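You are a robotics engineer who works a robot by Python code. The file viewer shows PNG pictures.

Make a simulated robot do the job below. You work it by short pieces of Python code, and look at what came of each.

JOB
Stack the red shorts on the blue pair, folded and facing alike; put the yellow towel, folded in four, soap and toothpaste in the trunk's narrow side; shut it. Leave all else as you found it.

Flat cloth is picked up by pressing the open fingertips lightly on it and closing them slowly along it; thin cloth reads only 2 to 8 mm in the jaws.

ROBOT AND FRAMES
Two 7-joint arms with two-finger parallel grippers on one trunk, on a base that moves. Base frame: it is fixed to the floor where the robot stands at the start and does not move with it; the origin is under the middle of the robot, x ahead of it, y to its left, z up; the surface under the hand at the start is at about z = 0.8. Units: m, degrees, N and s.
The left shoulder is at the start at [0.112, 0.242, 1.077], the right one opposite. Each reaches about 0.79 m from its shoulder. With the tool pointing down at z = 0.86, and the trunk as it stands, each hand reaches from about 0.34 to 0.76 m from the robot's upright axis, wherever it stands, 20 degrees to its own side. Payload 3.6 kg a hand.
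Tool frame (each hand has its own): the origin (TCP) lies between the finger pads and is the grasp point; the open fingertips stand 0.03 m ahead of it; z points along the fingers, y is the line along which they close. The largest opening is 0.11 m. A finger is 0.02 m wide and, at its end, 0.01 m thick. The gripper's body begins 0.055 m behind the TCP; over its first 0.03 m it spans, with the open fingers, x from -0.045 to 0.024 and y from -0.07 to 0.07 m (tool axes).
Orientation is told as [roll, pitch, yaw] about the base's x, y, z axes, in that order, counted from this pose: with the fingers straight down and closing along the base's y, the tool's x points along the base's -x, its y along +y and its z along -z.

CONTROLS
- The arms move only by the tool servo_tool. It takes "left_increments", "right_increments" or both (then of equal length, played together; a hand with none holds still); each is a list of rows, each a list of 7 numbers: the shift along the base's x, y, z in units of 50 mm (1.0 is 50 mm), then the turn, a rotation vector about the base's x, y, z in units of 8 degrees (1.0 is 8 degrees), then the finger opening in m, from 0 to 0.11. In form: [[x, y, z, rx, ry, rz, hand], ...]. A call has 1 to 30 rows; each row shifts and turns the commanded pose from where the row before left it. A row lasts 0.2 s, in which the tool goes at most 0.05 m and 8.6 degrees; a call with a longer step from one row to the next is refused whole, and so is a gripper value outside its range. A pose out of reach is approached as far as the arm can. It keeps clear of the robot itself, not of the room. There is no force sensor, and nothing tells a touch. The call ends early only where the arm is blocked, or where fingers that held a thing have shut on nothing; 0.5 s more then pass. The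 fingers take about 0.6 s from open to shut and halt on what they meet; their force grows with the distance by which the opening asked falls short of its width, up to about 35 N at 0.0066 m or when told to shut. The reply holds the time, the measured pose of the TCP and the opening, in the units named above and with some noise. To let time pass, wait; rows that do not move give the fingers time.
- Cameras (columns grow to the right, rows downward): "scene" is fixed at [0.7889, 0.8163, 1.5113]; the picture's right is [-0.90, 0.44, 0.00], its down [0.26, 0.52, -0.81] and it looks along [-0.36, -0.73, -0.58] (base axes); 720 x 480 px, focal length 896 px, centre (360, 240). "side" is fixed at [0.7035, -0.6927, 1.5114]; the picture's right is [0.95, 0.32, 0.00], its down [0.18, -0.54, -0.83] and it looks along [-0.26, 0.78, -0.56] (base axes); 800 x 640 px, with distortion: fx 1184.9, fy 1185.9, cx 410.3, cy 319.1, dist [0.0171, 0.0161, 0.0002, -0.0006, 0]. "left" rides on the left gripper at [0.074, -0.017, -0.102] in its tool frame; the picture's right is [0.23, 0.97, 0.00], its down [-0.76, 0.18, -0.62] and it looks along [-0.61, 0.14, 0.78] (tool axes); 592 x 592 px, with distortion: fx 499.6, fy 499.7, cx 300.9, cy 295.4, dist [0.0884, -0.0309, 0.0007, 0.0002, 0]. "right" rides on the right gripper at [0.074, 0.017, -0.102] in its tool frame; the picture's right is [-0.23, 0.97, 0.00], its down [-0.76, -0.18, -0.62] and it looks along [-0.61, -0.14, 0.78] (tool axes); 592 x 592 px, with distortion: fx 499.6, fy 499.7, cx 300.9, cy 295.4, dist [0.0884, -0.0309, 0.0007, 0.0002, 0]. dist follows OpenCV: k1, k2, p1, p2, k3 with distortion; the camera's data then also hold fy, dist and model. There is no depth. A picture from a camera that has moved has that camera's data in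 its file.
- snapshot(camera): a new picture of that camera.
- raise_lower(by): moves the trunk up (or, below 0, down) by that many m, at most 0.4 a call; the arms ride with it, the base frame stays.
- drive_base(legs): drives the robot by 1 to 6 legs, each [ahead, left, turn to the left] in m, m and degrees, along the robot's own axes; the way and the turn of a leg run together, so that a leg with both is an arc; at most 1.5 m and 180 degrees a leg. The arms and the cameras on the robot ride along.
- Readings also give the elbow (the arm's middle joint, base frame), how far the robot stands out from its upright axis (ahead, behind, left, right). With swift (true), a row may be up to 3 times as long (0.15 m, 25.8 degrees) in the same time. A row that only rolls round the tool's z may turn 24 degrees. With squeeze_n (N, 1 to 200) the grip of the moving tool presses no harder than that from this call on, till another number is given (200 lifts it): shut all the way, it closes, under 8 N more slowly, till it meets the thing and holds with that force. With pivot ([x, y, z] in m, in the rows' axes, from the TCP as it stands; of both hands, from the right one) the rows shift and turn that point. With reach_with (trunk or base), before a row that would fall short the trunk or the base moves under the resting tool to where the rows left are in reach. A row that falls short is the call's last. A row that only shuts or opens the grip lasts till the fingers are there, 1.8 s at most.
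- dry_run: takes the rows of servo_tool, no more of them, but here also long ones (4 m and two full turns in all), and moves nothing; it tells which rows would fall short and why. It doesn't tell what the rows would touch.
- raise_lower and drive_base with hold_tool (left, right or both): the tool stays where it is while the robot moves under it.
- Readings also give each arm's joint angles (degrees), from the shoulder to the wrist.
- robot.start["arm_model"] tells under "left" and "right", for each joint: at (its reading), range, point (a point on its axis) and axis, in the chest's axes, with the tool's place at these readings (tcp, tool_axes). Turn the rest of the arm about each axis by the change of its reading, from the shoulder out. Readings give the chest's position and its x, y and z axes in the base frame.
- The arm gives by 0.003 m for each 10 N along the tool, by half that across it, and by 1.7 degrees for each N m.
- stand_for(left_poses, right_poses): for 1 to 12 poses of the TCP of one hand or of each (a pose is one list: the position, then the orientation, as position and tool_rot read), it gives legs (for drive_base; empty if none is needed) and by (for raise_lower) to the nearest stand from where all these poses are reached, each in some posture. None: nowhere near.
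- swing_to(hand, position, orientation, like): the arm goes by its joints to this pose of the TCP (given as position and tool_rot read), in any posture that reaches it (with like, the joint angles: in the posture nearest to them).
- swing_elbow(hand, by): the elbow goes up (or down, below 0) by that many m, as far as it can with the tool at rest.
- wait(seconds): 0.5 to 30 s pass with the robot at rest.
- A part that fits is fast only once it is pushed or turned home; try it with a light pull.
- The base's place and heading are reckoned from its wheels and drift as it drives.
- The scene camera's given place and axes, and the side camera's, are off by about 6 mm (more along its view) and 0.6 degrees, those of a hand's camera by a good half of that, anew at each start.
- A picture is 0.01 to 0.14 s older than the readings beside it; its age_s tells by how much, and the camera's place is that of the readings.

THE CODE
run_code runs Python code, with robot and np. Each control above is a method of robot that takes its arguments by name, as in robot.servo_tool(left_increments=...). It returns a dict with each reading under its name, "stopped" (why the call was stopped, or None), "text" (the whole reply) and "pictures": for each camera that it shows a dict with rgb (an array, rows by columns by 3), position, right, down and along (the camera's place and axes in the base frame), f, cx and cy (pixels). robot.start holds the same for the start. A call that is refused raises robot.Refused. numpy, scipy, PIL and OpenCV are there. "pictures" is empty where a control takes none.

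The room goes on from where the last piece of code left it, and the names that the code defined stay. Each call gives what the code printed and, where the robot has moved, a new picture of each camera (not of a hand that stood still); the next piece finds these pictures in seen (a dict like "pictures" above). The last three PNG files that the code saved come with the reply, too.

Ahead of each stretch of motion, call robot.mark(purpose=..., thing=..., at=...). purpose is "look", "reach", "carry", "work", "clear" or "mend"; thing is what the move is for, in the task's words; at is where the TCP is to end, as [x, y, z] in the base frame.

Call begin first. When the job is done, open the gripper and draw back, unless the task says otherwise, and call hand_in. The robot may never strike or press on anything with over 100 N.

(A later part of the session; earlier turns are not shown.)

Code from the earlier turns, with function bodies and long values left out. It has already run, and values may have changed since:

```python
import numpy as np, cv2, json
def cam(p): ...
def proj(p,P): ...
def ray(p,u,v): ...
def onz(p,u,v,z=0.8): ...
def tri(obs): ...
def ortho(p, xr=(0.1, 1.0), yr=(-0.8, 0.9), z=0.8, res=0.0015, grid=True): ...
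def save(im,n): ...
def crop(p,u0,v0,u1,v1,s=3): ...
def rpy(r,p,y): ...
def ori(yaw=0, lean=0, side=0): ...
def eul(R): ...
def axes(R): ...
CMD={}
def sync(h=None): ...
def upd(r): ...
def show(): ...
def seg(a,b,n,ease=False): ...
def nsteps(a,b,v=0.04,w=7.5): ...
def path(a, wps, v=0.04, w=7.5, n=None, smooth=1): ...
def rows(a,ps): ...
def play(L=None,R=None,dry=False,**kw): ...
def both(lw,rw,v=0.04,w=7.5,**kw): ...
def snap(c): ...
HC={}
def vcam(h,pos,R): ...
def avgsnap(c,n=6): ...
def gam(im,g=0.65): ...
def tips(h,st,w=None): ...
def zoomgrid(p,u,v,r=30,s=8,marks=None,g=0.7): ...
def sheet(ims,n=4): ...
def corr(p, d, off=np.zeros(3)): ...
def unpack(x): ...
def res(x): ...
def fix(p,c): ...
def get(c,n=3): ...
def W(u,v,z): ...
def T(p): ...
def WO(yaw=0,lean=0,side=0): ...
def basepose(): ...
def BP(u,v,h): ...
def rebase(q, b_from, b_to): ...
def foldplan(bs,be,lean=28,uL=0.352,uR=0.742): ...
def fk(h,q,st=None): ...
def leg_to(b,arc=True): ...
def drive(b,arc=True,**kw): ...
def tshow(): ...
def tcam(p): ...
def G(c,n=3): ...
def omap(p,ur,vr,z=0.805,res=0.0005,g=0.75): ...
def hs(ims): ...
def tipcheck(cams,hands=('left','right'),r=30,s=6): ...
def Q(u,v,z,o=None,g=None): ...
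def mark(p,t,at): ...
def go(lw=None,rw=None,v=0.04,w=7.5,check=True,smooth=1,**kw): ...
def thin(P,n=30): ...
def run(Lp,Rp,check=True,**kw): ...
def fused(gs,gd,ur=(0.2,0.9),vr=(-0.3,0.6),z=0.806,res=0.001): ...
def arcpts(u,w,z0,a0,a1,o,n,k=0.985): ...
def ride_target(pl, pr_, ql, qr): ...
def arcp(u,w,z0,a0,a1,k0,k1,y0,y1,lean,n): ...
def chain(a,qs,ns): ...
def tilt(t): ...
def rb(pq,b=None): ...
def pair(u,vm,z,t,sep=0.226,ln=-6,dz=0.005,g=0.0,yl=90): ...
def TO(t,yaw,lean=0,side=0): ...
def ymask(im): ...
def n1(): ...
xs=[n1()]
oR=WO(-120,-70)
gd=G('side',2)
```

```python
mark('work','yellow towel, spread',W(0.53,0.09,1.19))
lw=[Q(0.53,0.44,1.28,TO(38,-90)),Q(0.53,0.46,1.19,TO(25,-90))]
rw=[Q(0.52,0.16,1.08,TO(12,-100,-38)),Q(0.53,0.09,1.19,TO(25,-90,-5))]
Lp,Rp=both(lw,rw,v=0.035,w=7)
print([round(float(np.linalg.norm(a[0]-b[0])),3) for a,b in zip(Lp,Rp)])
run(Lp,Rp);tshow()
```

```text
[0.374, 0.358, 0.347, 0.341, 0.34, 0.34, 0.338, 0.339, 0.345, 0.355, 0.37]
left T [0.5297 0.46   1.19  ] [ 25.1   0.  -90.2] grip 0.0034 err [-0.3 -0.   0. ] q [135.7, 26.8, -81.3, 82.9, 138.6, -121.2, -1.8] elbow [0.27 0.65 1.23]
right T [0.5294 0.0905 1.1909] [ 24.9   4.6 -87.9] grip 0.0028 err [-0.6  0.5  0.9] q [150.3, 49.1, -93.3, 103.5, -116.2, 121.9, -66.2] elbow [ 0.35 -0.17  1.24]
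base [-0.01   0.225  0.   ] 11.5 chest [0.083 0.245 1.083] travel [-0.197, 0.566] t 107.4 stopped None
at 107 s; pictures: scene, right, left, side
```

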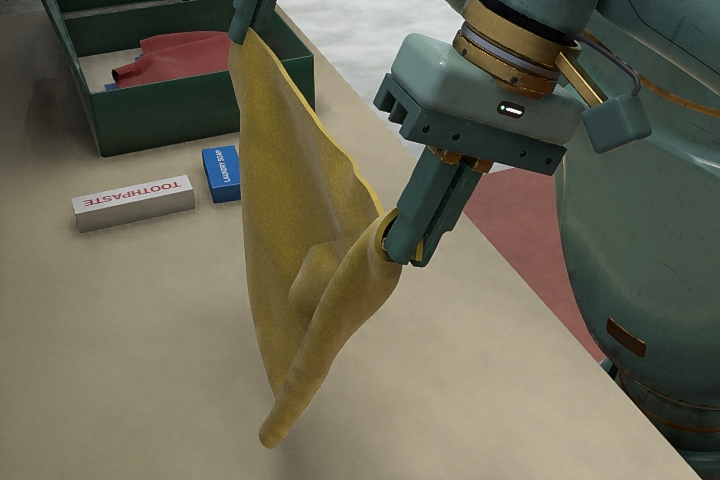

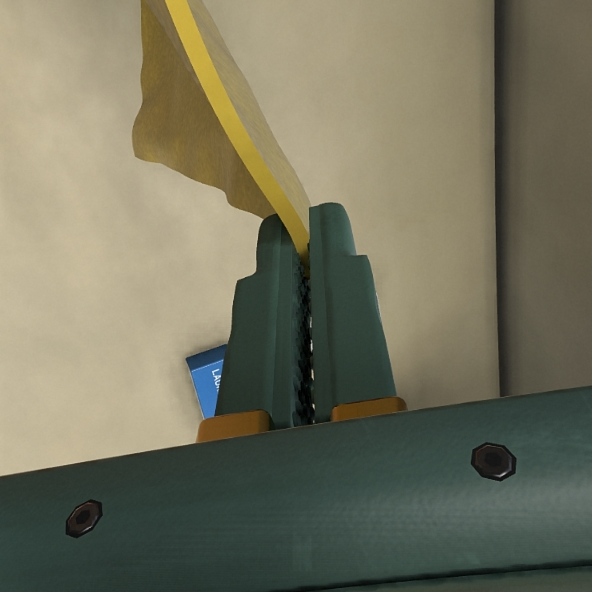

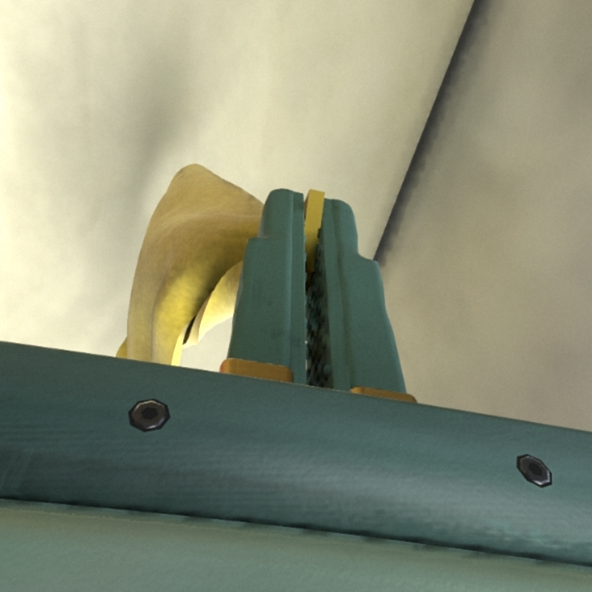

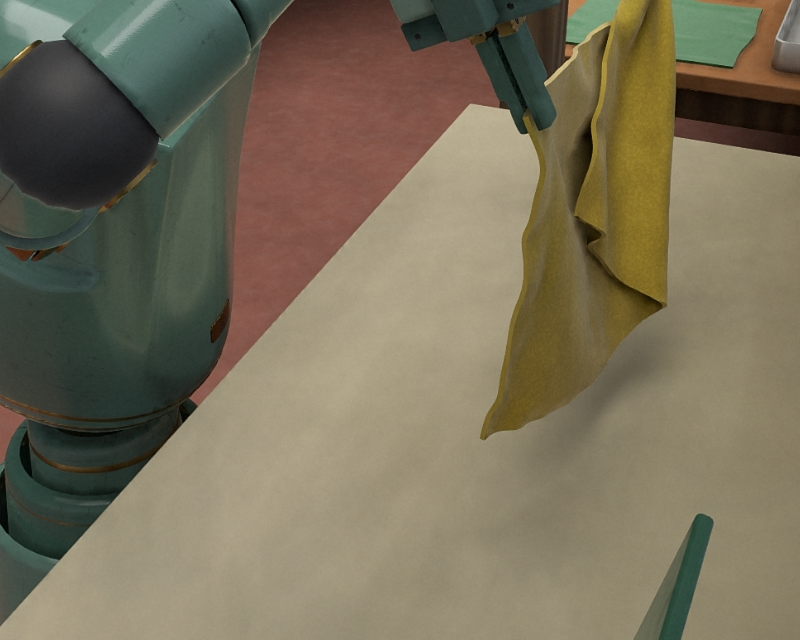

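```python
lw=[Q(0.53,0.462,1.185,TO(20,-30,-8)),Q(0.53,0.467,1.185,TO(15,25,-22)),Q(0.53,0.472,1.185,TO(15,70,-42))]
rw=[Q(0.53,0.09,1.175,TO(22,-90,-8))]
Lp,Rp=both(lw,rw,v=0.035,w=8.3)
d=play(thin(Lp),thin(Rp),dry=True)['text'];print(len(Lp),d)
if d.startswith('every'): run(Lp,Rp,False);tshow()
```

```text
21 left hand would fall short: row 11, 12, 13, 14, 15, 16, 17, 18, 19, 20, 21 (row 11: joint 5 at its end (1 is at the shoulder); short by 0.002 m and 8.0 degrees; another posture of the arm reaches the last pose; with reach_with the robot looks for a place from which the rows are in reach)
at 110 s; pictures: scene, side
```

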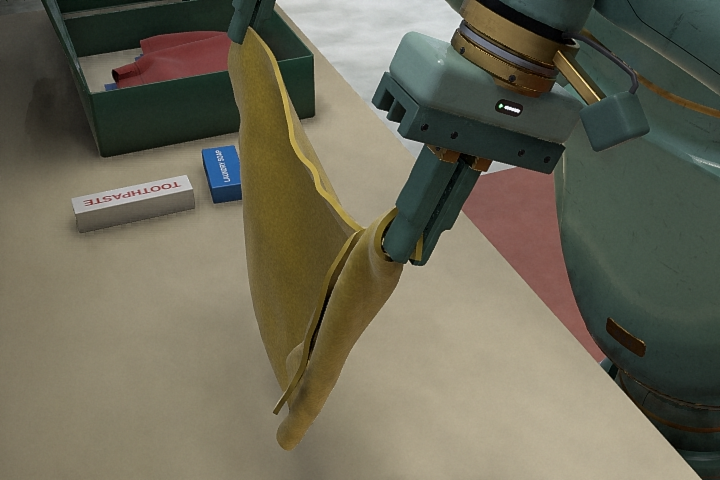

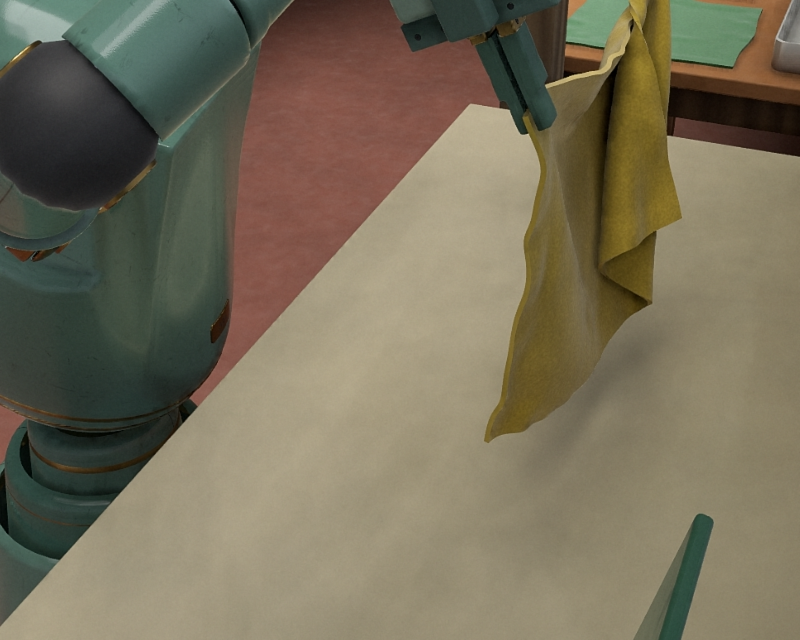

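```python
gs,gd,gl,gr=G('scene',1),G('side',1),G('left',1),G('right',1)
save(hs([gam(crop(gs,220,10,440,460,2),0.7),gam(crop(gd,470,0,700,450,2),0.7)]),'c1.png')
edge_s=[(247,28),(270,52),(284,90),(293,130),(305,160),(322,190),(345,216),(362,230)]
edge_d=np.array([(550,86),(570,78),(590,75),(603,70),(612,55),(622,42),(628,22),(632,5)],float)
ed=np.vstack([np.linspace(a,b,10) for a,b in zip(edge_d,edge_d[1:])])
pts3=[]
for u,v in edge_s:
    best=min(((tri([(gs,u,v),(gd,*e)])) for e in ed),key=lambda t:t[1][0]);pts3.append(best[0]);print(best[0].round(3),best[1])
for z in(1.185,1.15,1.12):
  for t,y,l in((15,70,-25),(25,70,-10),(25,60,0),(5,70,-25),(30,45,-15)):
    lw=[Q(0.53,0.467,(z+1.19)/2,TO((25+t)/2,(y-90)/2,l/2)),Q(0.53,0.475,z,TO(t,y,l))]
    print(z,t,y,l,play(thin(path(CMD['left'],lw,0.035,8.3)),None,dry=True)['text'][:130])
```

```text
[0.538 0.113 1.182] [0.0013, 0.0013]
[0.528 0.144 1.169] [0.0028, 0.0028]
[0.529 0.189 1.154] [0.0002, 0.0002]
[0.554 0.288 1.171] [0.0001, 0.0001]
[0.542 0.278 1.136] [0.0, 0.0]
[0.535 0.3   1.12 ] [0.0012, 0.0012]
[0.53  0.335 1.115] [0.0, 0.0]
[0.535 0.379 1.132] [0.0001, 0.0001]
1.185 15 70 -25 left hand would fall short: row 12, 13, 14, 15, 16, 19 (row 12: joint 5 at its end (1 is at the shoulder); short by 0.001 m and 7.
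1.185 25 70 -10 every row is in reach
1.185 25 60 0 every row is in reach
1.185 5 70 -25 left hand would fall short: row 9, 10, 11, 12, 13, 14, 15, 16, 17, 18, 19, 20 (row 9: joint 5 at its end (1 is at the shoulder); s
1.185 30 45 -15 every row is in reach
1.15 15 70 -25 left hand would fall short: row 14 (row 14: joint 5 at its end (1 is at the shoulder); short by 0.001 m and 5.0 degrees; another p
1.15 25 70 -10 every row is in reach
1.15 25 60 0 every row is in reach
1.15 5 70 -25 left hand would fall short: row 10, 11, 12, 13, 14, 15, 16, 17, 18, 19, 20 (row 10: joint 5 at its end (1 is at the shoulder); sho
1.15 30 45 -15 every row is in reach
1.12 15 70 -25 every row is in reach
1.12 25 70 -10 every row is in reach
1.12 25 60 0 every row is in reach
1.12 5 70 -25 left hand would fall short: row 11, 12, 13, 14, 15, 16, 17, 18, 19, 20 (row 11: joint 5 at its end (1 is at the shoulder); short b
1.12 30 45 -15 every row is in reach
at 110 s; pictures: scene, side, c1.png
```

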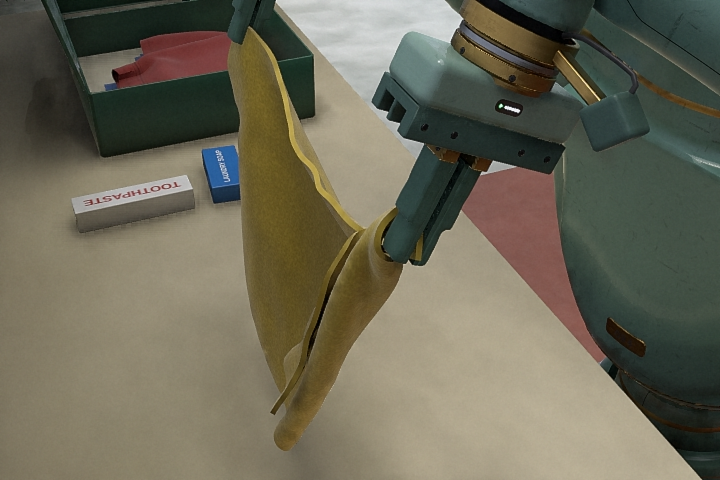

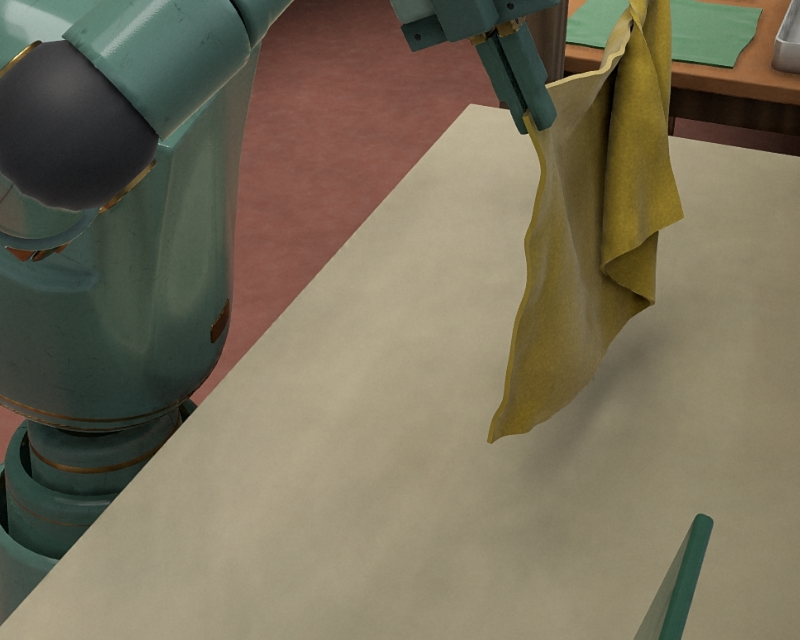

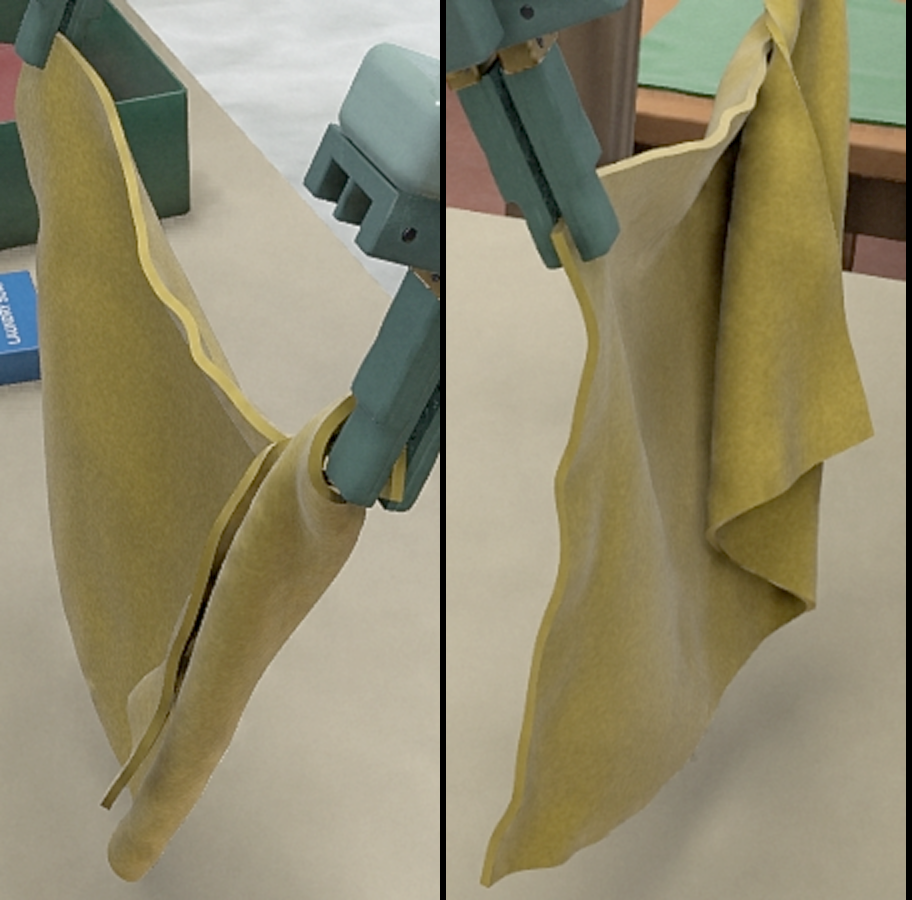

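```python
lw=[Q(0.53,0.462,1.18,TO(25,-10,-5)),Q(0.53,0.465,1.175,TO(25,70,-10))]
rw=[Q(0.53,0.085,1.165,TO(22,-90,-8))]
go(lw,rw,v=0.035,w=8.3);tshow()
upd(robot.wait(seconds=1.0))
gs,gd=G('scene',1),G('side',1)
save(hs([gam(crop(gs,200,10,480,480,2),0.7),gam(crop(gd,470,0,720,470,2),0.7)]),'c1.png')
```

```text
left T [0.5301 0.4643 1.1746] [-23.1   0.8  67.5] grip 0.0034 err [ 0.1 -0.7 -0.4] q [148.4, 29.6, -105.1, 82.2, 149.2, -96.3, 136.5] elbow [0.23 0.65 1.27]
right T [0.5295 0.0867 1.1669] [ 22.1   7.6 -86.9] grip 0.0028 err [-0.5  1.7  1.9] q [146.1, 52.5, -91.5, 106.0, -113.6, 118.7, -64.4] elbow [ 0.35 -0.18  1.22]
base [-0.01   0.225  0.   ] 11.5 chest [0.083 0.244 1.083] travel [-0.197, 0.566] t 114.8 stopped None
at 116 s; pictures: scene, right, left, side, c1.png
```

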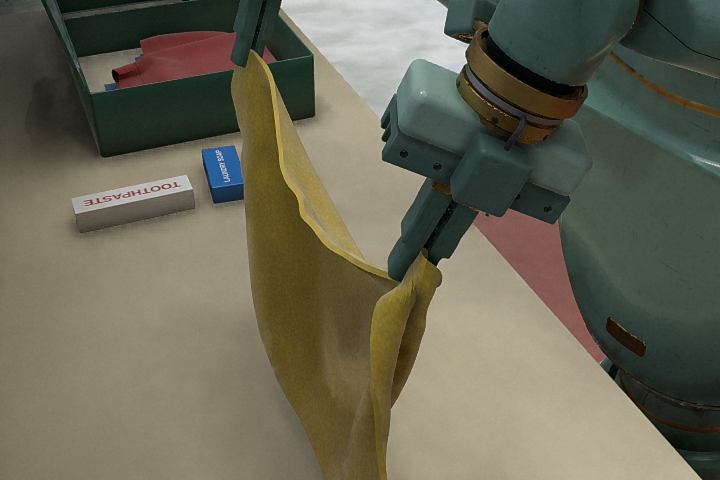

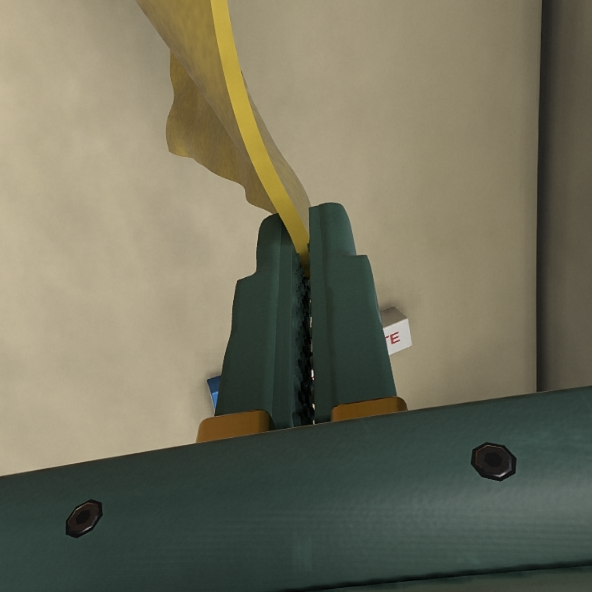

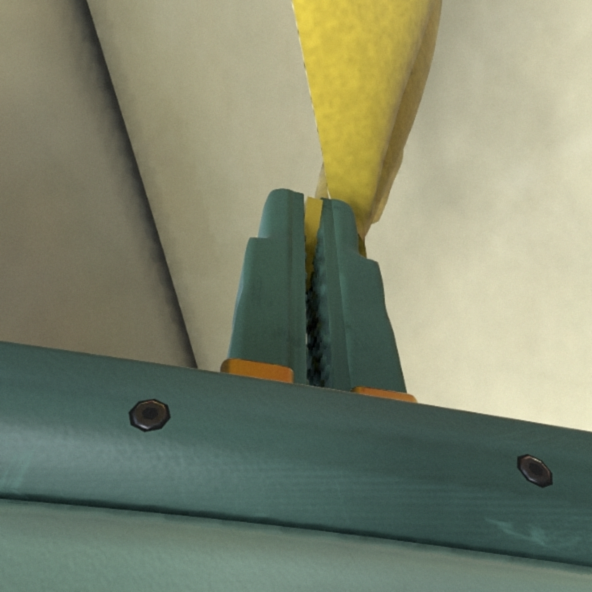

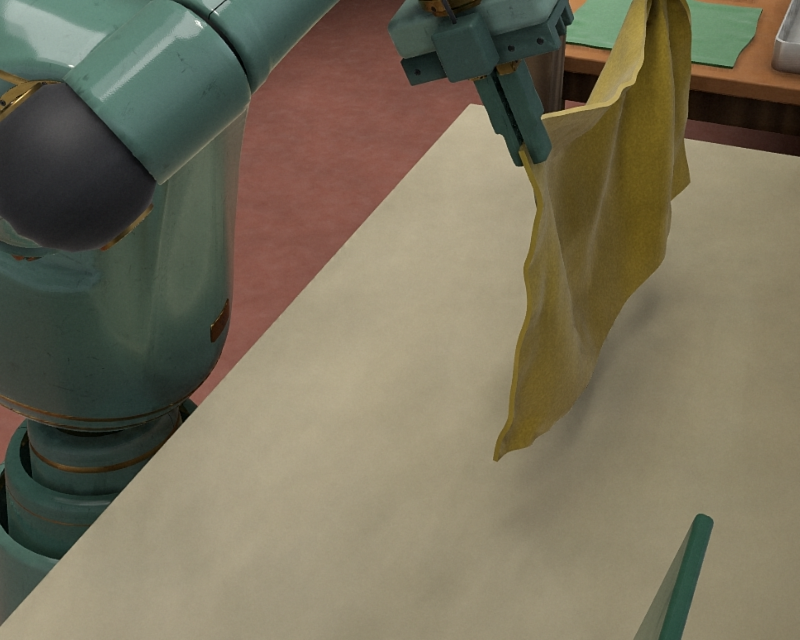

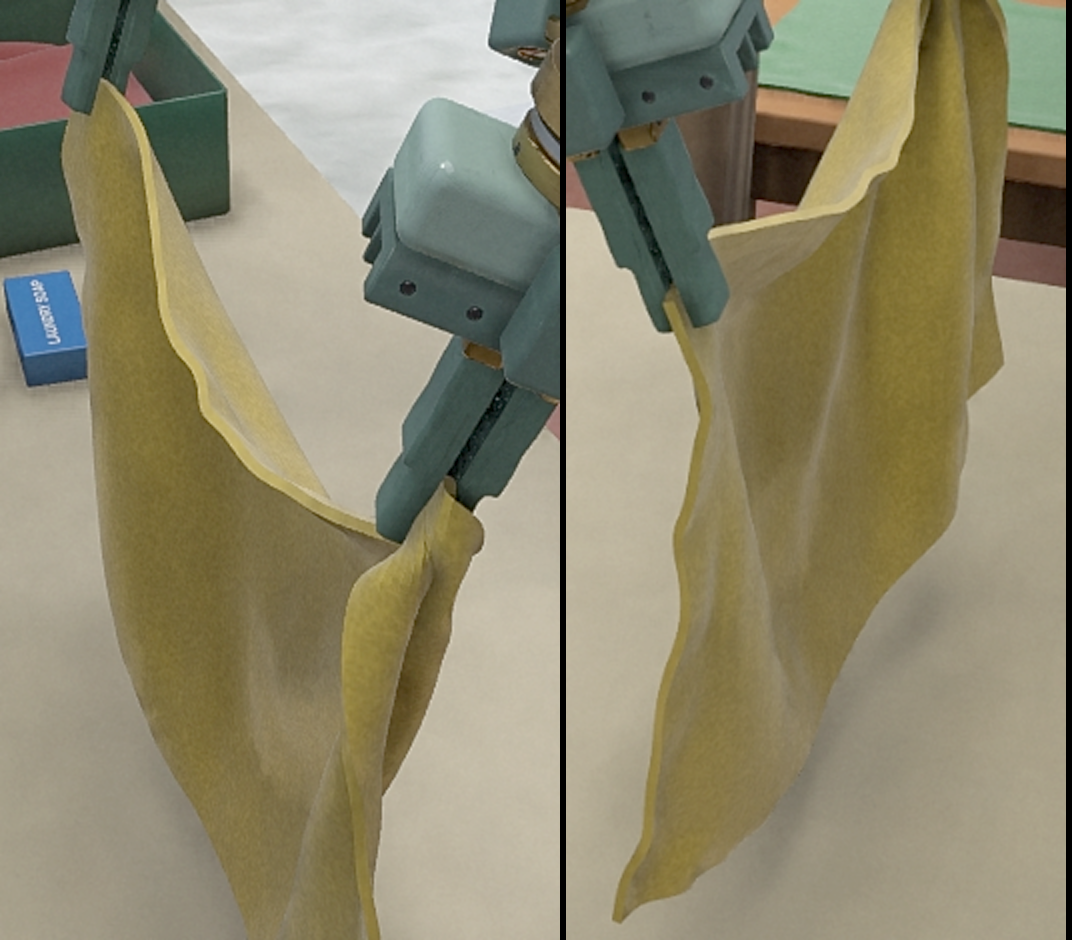

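```python
def hand_pts(h,g):
    P=[[x,s*(g/2+t),0.03] for x in(-.01,.01) for s in(-1,1) for t in(0,.01)]
    B=[[x,y,z] for x in(-.045,.024) for y in(-.07,.07) for z in(-.055,-.085)]
    c=HC[h]['pos'];C=[c+np.array([a,b,d])*0.022 for a in(-1,1) for b in(-1,1) for d in(-1,1)]
    return np.array(P),np.array(B),np.array(C)
def lows(h,q):
    A=axes(q[1]);return [round(float((np.array(q[0])+p@A.T)[:,2].min()),3) for p in hand_pts(h,q[2])]
def K(u,v,z,o,g=0.0): return [W(u,v,z),o,g]
lw=[K(0.62,0.47,1.16,TO(35,72,-12)),K(0.645,0.472,1.125,TO(36,74,-16)),K(0.50,0.478,0.98,TO(35,78,-32)),K(0.385,0.48,0.875,TO(35,80,-42)),K(0.335,0.48,0.84,TO(35,80,-45))]
rw=[K(0.62,0.085,1.15,TO(32,-90,-8)),K(0.645,0.085,1.115,TO(35,-90,-8)),K(0.50,0.085,0.975,TO(35,-90,-8)),K(0.385,0.085,0.875,TO(35,-90,-8)),K(0.335,0.085,0.845,TO(35,-90,-8))]
print(lows('left',lw[-1]),lows('right',rw[-1]))
ns=(3,2,6,5,2)
Lp,Rp=chain(CMD['left'],lw,ns),chain(CMD['right'],rw,ns);print(play(Lp,Rp,dry=True)['text'])
```

```text
[0.81, 0.813, 0.917] [0.814, 0.844, 0.913]
right hand would fall short: row 12, 13, 14, 15, 16, 17, 18 (row 12: joint 4 at its end (1 is at the shoulder); short by 0.02 m and 0.0 degrees; the last pose is in reach with the trunk moved by 0.15 m; with reach_with the robot looks for a place from which the rows are in reach)
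at 117 s; pictures: scene, side
```

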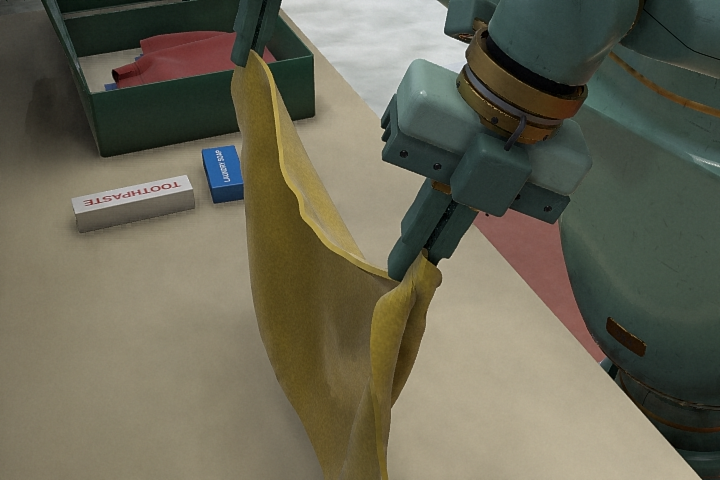

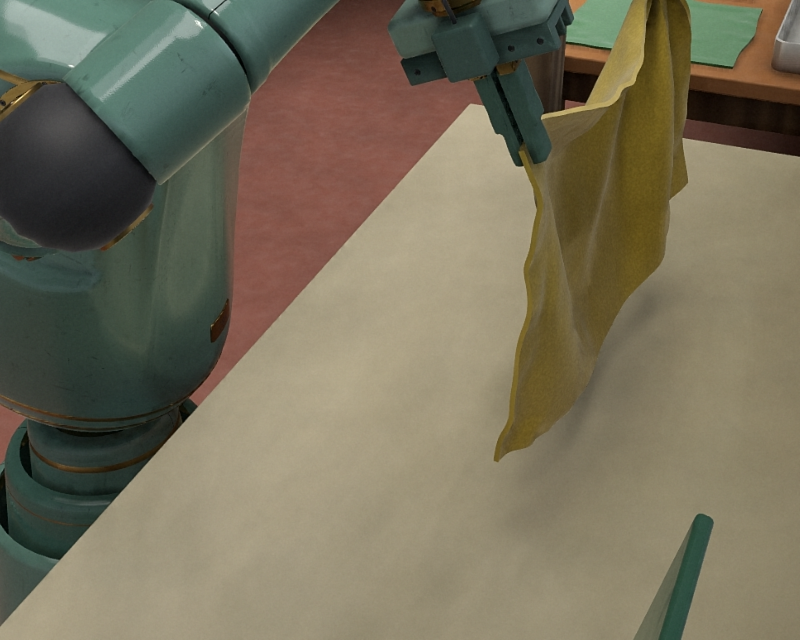

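```python
FB=basepose()
def F(x,y,z): return FB[0]+FB[1].apply([x,y,z])
def FO(t,yaw,lean=0,side=0): return FB[1]*tilt(t)*ori(yaw,lean,side)
def Fi(p): return FB[1].inv().apply(np.array(p)-FB[0])
def KF(x,y,z,o=None,g=None): return [F(x,y,z),o,g]
print(Fi(CMD['left'][0]),Fi(CMD['right'][0]))
yl,yr=0.178,-0.212
lw=[KF(0.66,yl-0.015,1.16,FO(35,65,-12)),KF(0.69,yl-0.008,1.125,FO(38,68,-16)),KF(0.545,yl,0.98,FO(28,72,-32)),KF(0.43,yl+0.003,0.875,FO(20,75,-42)),KF(0.385,yl+0.003,0.838,FO(18,75,-45))]
rw=[KF(0.66,yr-0.012,1.15,FO(32,-90,-8)),KF(0.69,yr-0.006,1.115,FO(36,-90,-8)),KF(0.545,yr,0.975,FO(25,-90,-5)),KF(0.43,yr,0.875,FO(14,-90,-3)),KF(0.385,yr,0.846,FO(10,-90,-3))]
print(lows('left',[lw[-1][0],lw[-1][1],0]),lows('right',[rw[-1][0],rw[-1][1],0]))
ns=(4,2,6,5,2)
Lp,Rp=chain(CMD['left'],lw,ns),chain(CMD['right'],rw,ns);d=play(Lp,Rp,dry=True)['text'];print(d)
print([round(float(np.linalg.norm(a[0]-b[0])),3) for a,b in zip(Lp,Rp)])
def exits(a,b): return np.linalg.norm(a[0]+axes(a[1])@[-0.01,0,0.028]-b[0]-axes(b[1])@[0.01,0,0.005])
print(round(exits(CMD['left'],CMD['right']),3),[round(float(exits(a,b)),3) for a,b in zip(Lp,Rp)])
```

```text
[0.57683452 0.12733633 1.175     ] [ 0.50107471 -0.24503505  1.165     ]
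[0.807, 0.829, 0.928] [0.814, 0.886, 0.926]
every row is in reach
[0.38, 0.382, 0.384, 0.387, 0.388, 0.388, 0.388, 0.389, 0.389, 0.389, 0.39, 0.39, 0.391, 0.391, 0.392, 0.392, 0.393, 0.393, 0.393]
0.375 [0.375, 0.376, 0.378, 0.38, 0.38, 0.38, 0.379, 0.378, 0.377, 0.376, 0.375, 0.374, 0.374, 0.373, 0.373, 0.373, 0.373, 0.372, 0.372]
at 117 s; pictures: scene, side
```

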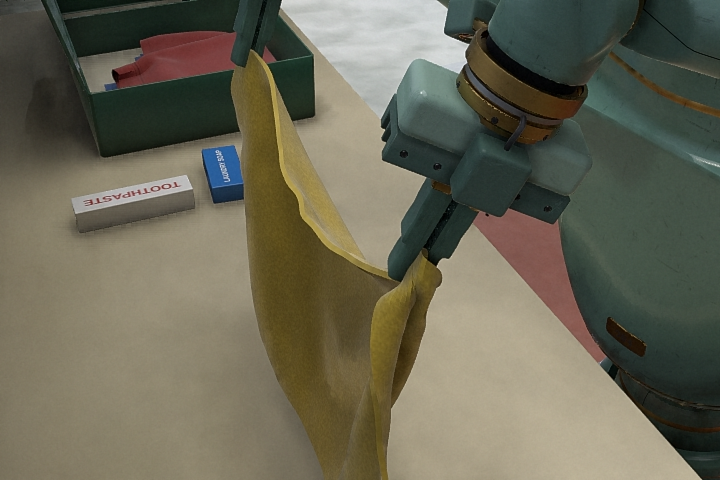

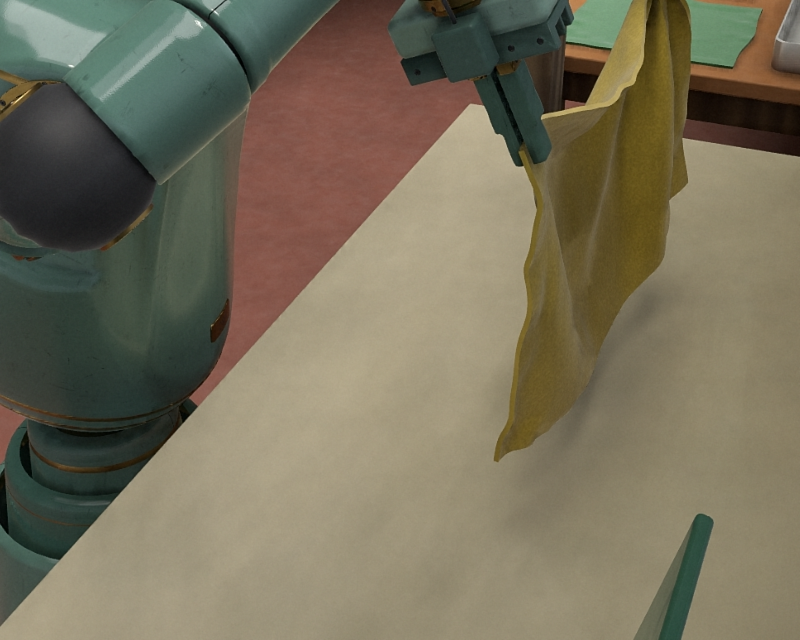

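```python
lw[-2]=KF(0.43,yl+0.008,0.877,FO(20,75,-42));lw[-1]=KF(0.385,yl+0.011,0.842,FO(18,75,-45))
Lp,Rp=chain(CMD['left'],lw,ns),chain(CMD['right'],rw,ns)
mark('work','yellow towel, lay flat',rw[-1][0])
run(Lp,Rp);tshow()
def fcam(p):
    q=dict(p)
    q['position']=Fi(p['position'])
    for k in('right','down','along'): q[k]=FB[1].inv().apply(np.array(p[k],float))
    return q
def GF(c,n=2): return fcam(get(c,n))
def fmaps(z=0.805,xr=(0.28,0.8),yr=(-0.32,0.32),cams=('scene','side')):
    save(hs([omap(GF(c),xr,yr,z,0.0009) for c in cams]),'o1.png')
fmaps()
```

```text
left T [0.3301 0.4882 0.8405] [-22.   38.1  71.8] grip 0.0034 err [ 0.4  1.  -1.5] q [105.6, 76.4, -113.3, 133.1, 116.9, -44.3, 119.5] elbow [0.09 0.8  1.07]
right T [0.409  0.0954 0.8484] [ 10.    3.  -77.9] grip 0.0027 err [-0.6  1.2  2.4] q [109.0, 60.9, -105.7, 144.0, -136.0, 92.3, -32.3] elbow [ 0.38 -0.21  1.08]
base [-0.01   0.225  0.   ] 11.5 chest [0.082 0.244 1.083] travel [-0.197, 0.566] t 121.6 stopped None
at 122 s; pictures: scene, right, left, side, o1.png
```

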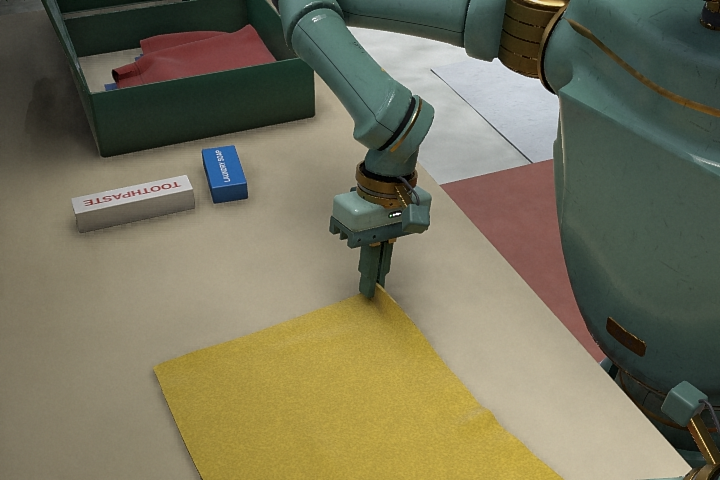

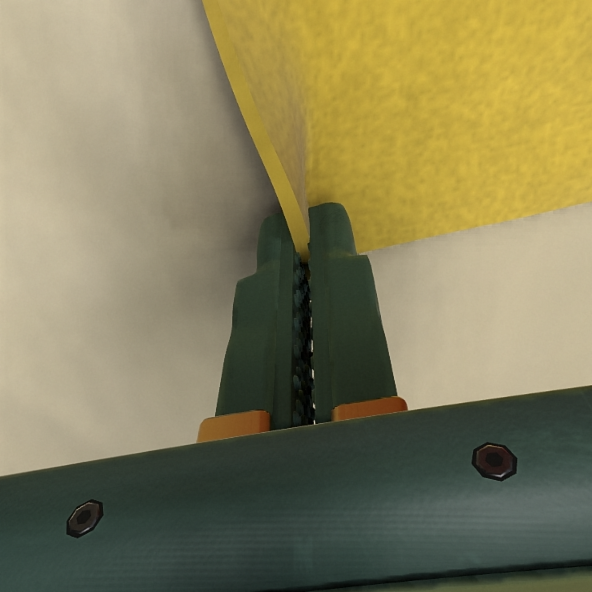

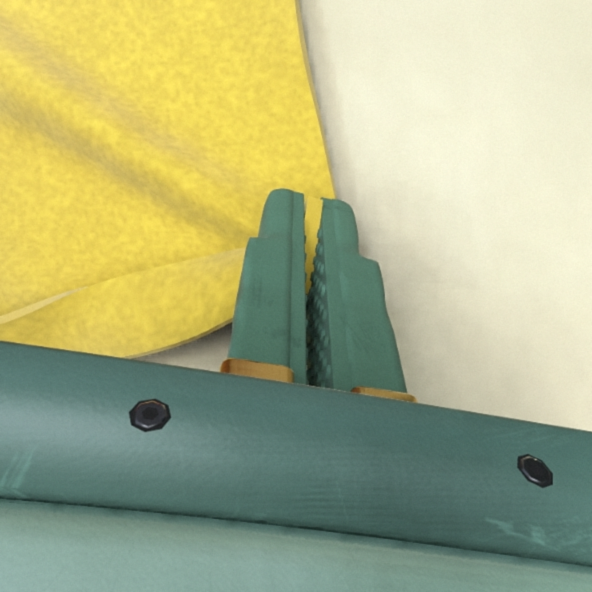

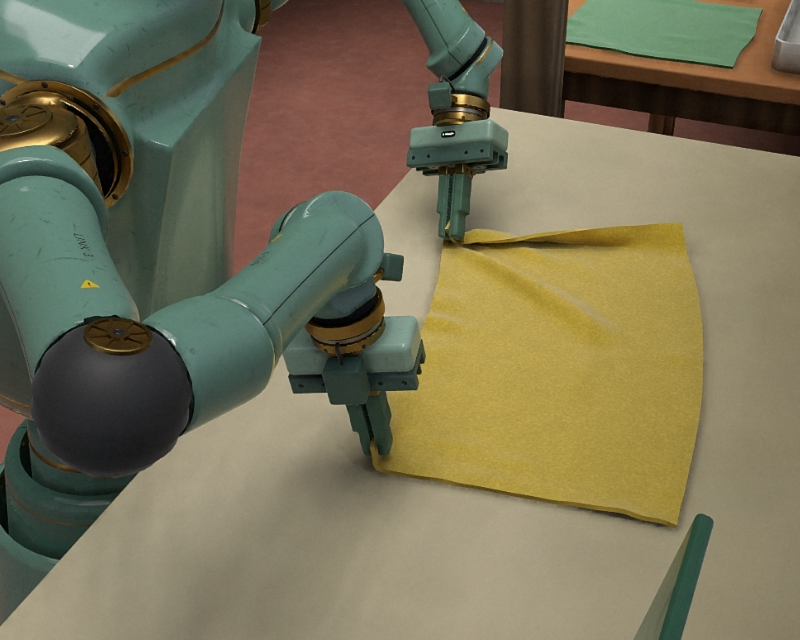

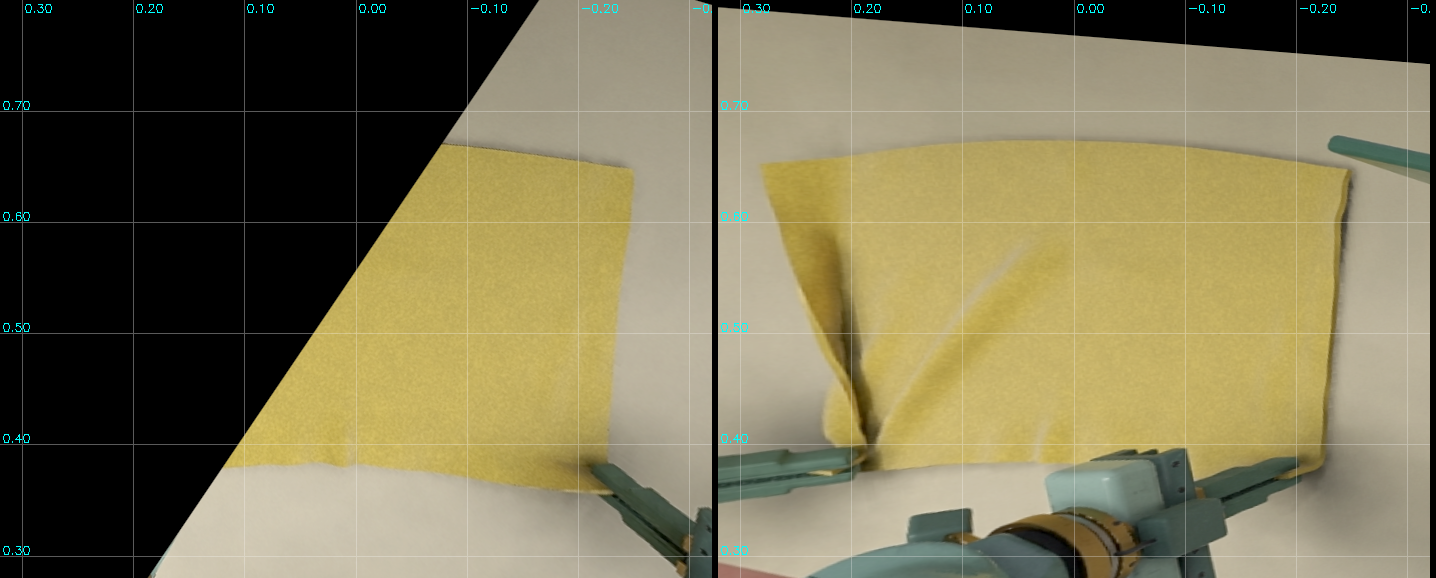

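```python
mark('clear','yellow towel',F(0.39,0.27,0.93))
Lp=chain(CMD['left'],[KF(0.385,yl+0.013,0.846,None,0.03),KF(0.385,0.25,0.86,FO(12,70,-35)),KF(0.39,0.27,0.92,FO(8,60,-22),0.04)],(2,3,2))
Rp=chain(CMD['right'],[KF(0.38,yr,0.849,None,0.04),KF(0.385,yr-0.01,0.885),KF(0.40,yr-0.01,0.93,FO(8,-80,-3))],(2,3,2))
run(Lp,Rp);tshow();fmaps()
```

```text
Traceback (most recent call last):
  File "code65", line 5, in <module>
    run(Lp,Rp);tshow();fmaps()
    ~~~^^^^^^^
  File "code16", line 16, in run
    if not d.startswith('every'): raise RuntimeError(d)
                                  ^^^^^^^^^^^^^^^^^^^^^
RuntimeError: right hand would fall short: row 1 (row 1: joint 4 at its end (1 is at the shoulder); short by 0.003 m and 0.0 degrees; another posture of the arm reaches the last pose; with reach_with the robot looks for a place from which the rows are in reach)
at 122 s; pictures: scene, side
```

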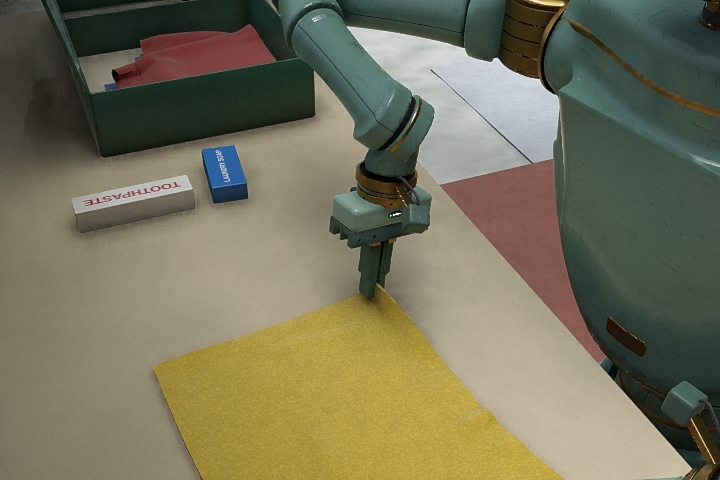

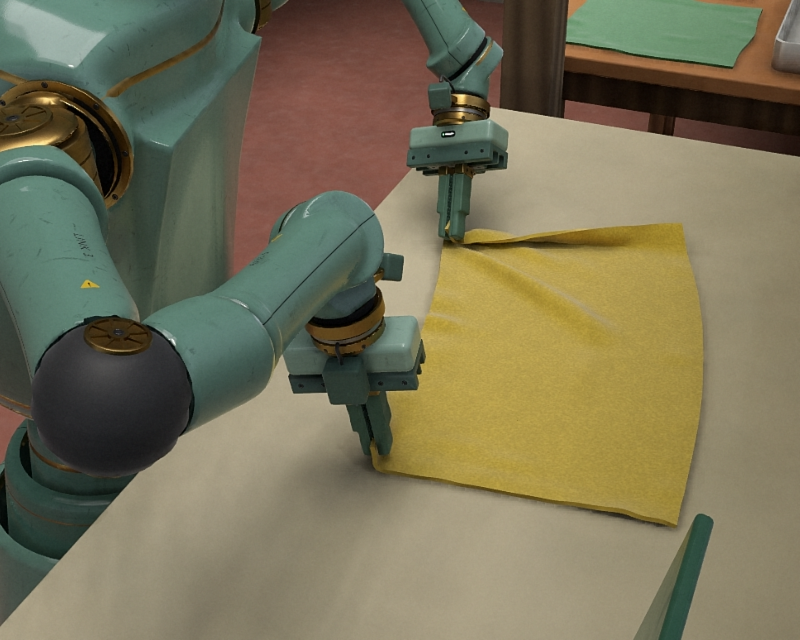

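```python
Rp=chain(CMD['right'],[KF(0.382,yr,0.849,FO(4,-90,-3),0.04),KF(0.385,yr-0.01,0.885,FO(0,-90,-3)),KF(0.40,yr-0.01,0.93,FO(0,-80,-3))],(2,3,2))
run(Lp,Rp);tshow();fmaps()
```

```text
left T [0.3193 0.5685 0.9196] [-7.2 17.8 69. ] grip 0.0404 err [ 0.8  0.9 -0.4] q [125.2, 77.8, -108.1, 130.8, 135.8, -90.6, 135.5] elbow [0.08 0.8  1.1 ]
right T [0.4256 0.0889 0.9312] [ -0.2   3.  -68.5] grip 0.0397 err [-0.8  1.5  1.2] q [120.6, 60.1, -98.7, 133.5, -111.6, 103.6, -59.7] elbow [ 0.37 -0.2   1.12]
base [-0.01   0.225  0.   ] 11.5 chest [0.082 0.244 1.084] travel [-0.197, 0.566] t 124.2 stopped None
at 124 s; pictures: scene, right, left, side, o1.png
```

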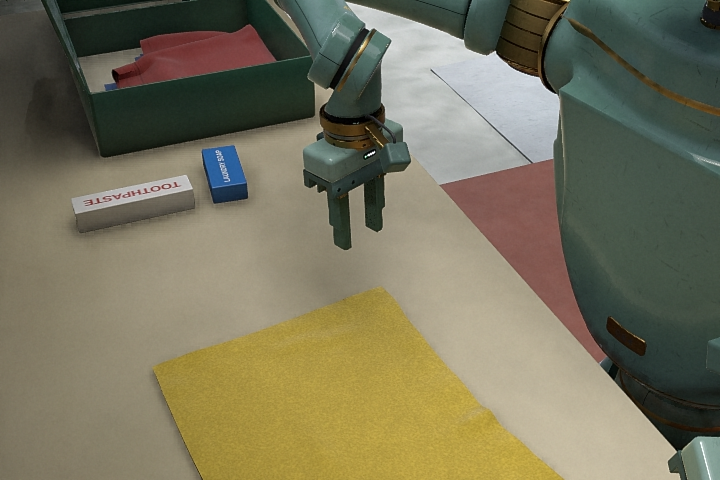

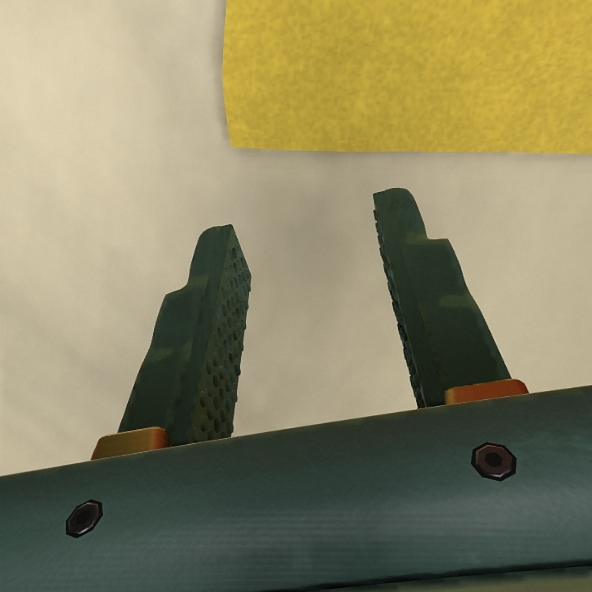

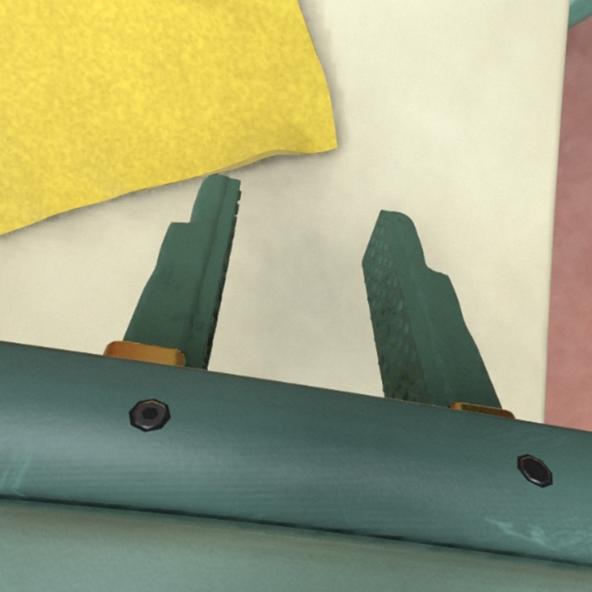

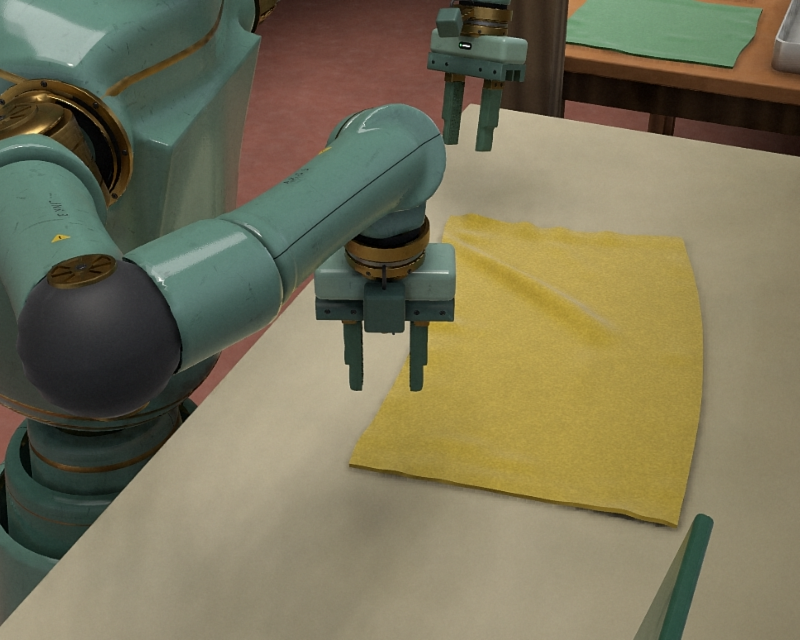

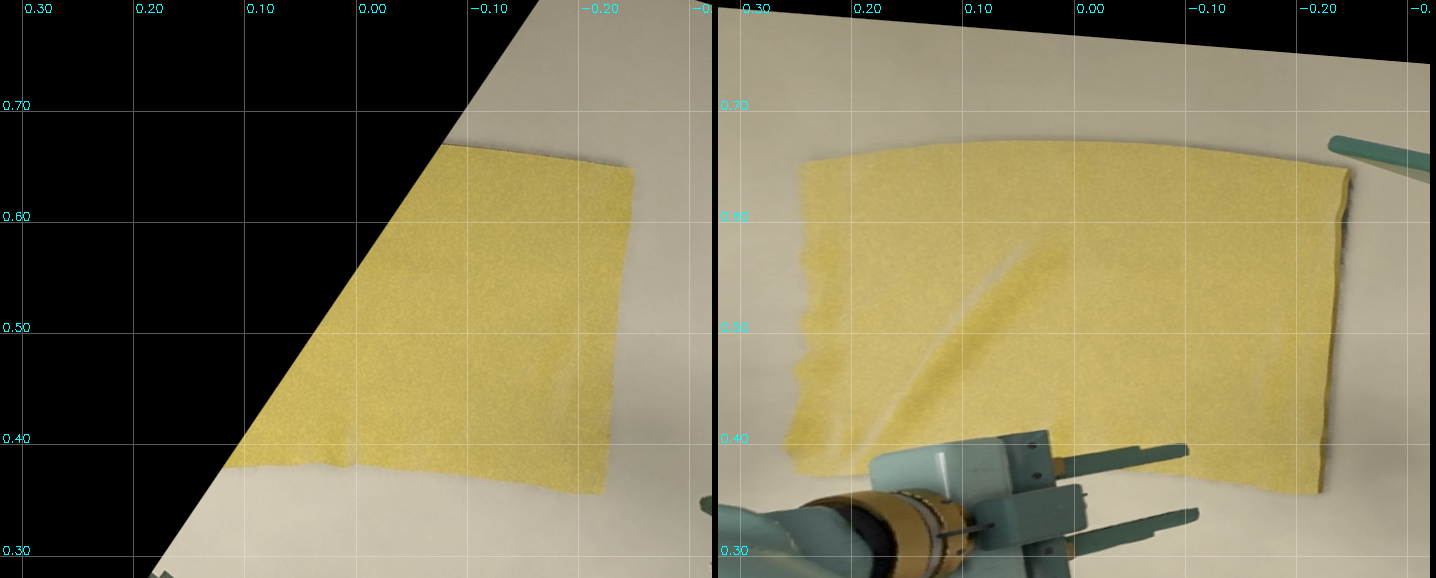

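```python
oL,oR=FO(0,85),FO(0,-90)
mark('reach','yellow towel, far corners',F(0.636,-0.21,0.835))
go([KF(0.55,0.23,0.93,FO(4,75,-8),0.045),KF(0.638,0.21,0.885,oL,0.045)],[KF(0.55,-0.215,0.93,FO(0,-87),0.045),KF(0.636,-0.21,0.89,oR,0.045)],v=0.045);tshow()
save(hs([omap(GF('left'),(0.55,0.75),(0.12,0.32),0.805,0.0004,1.1),omap(GF('right'),(0.55,0.75),(-0.32,-0.12),0.805,0.0004)]),'o1.png')
```

```text
left T [0.5731 0.5581 0.8847] [ 0.4  0.2 96.2] grip 0.0434 err [-0.4 -0.1 -0.3] q [116.4, 27.1, -112.9, 68.8, 134.6, -93.3, 150.2] elbow [0.31 0.66 1.13]
right T [0.6539 0.1474 0.8917] [ -0.3   0.  -78.5] grip 0.0457 err [-1.3  1.2  1.7] q [112.1, 29.7, -103.0, 70.6, -111.8, 100.8, -81.3] elbow [ 0.45 -0.06  1.11]
base [-0.01   0.225  0.   ] 11.5 chest [0.081 0.244 1.085] travel [-0.197, 0.566] t 126.0 stopped None
at 126 s; pictures: scene, right, left, side, o1.png
```

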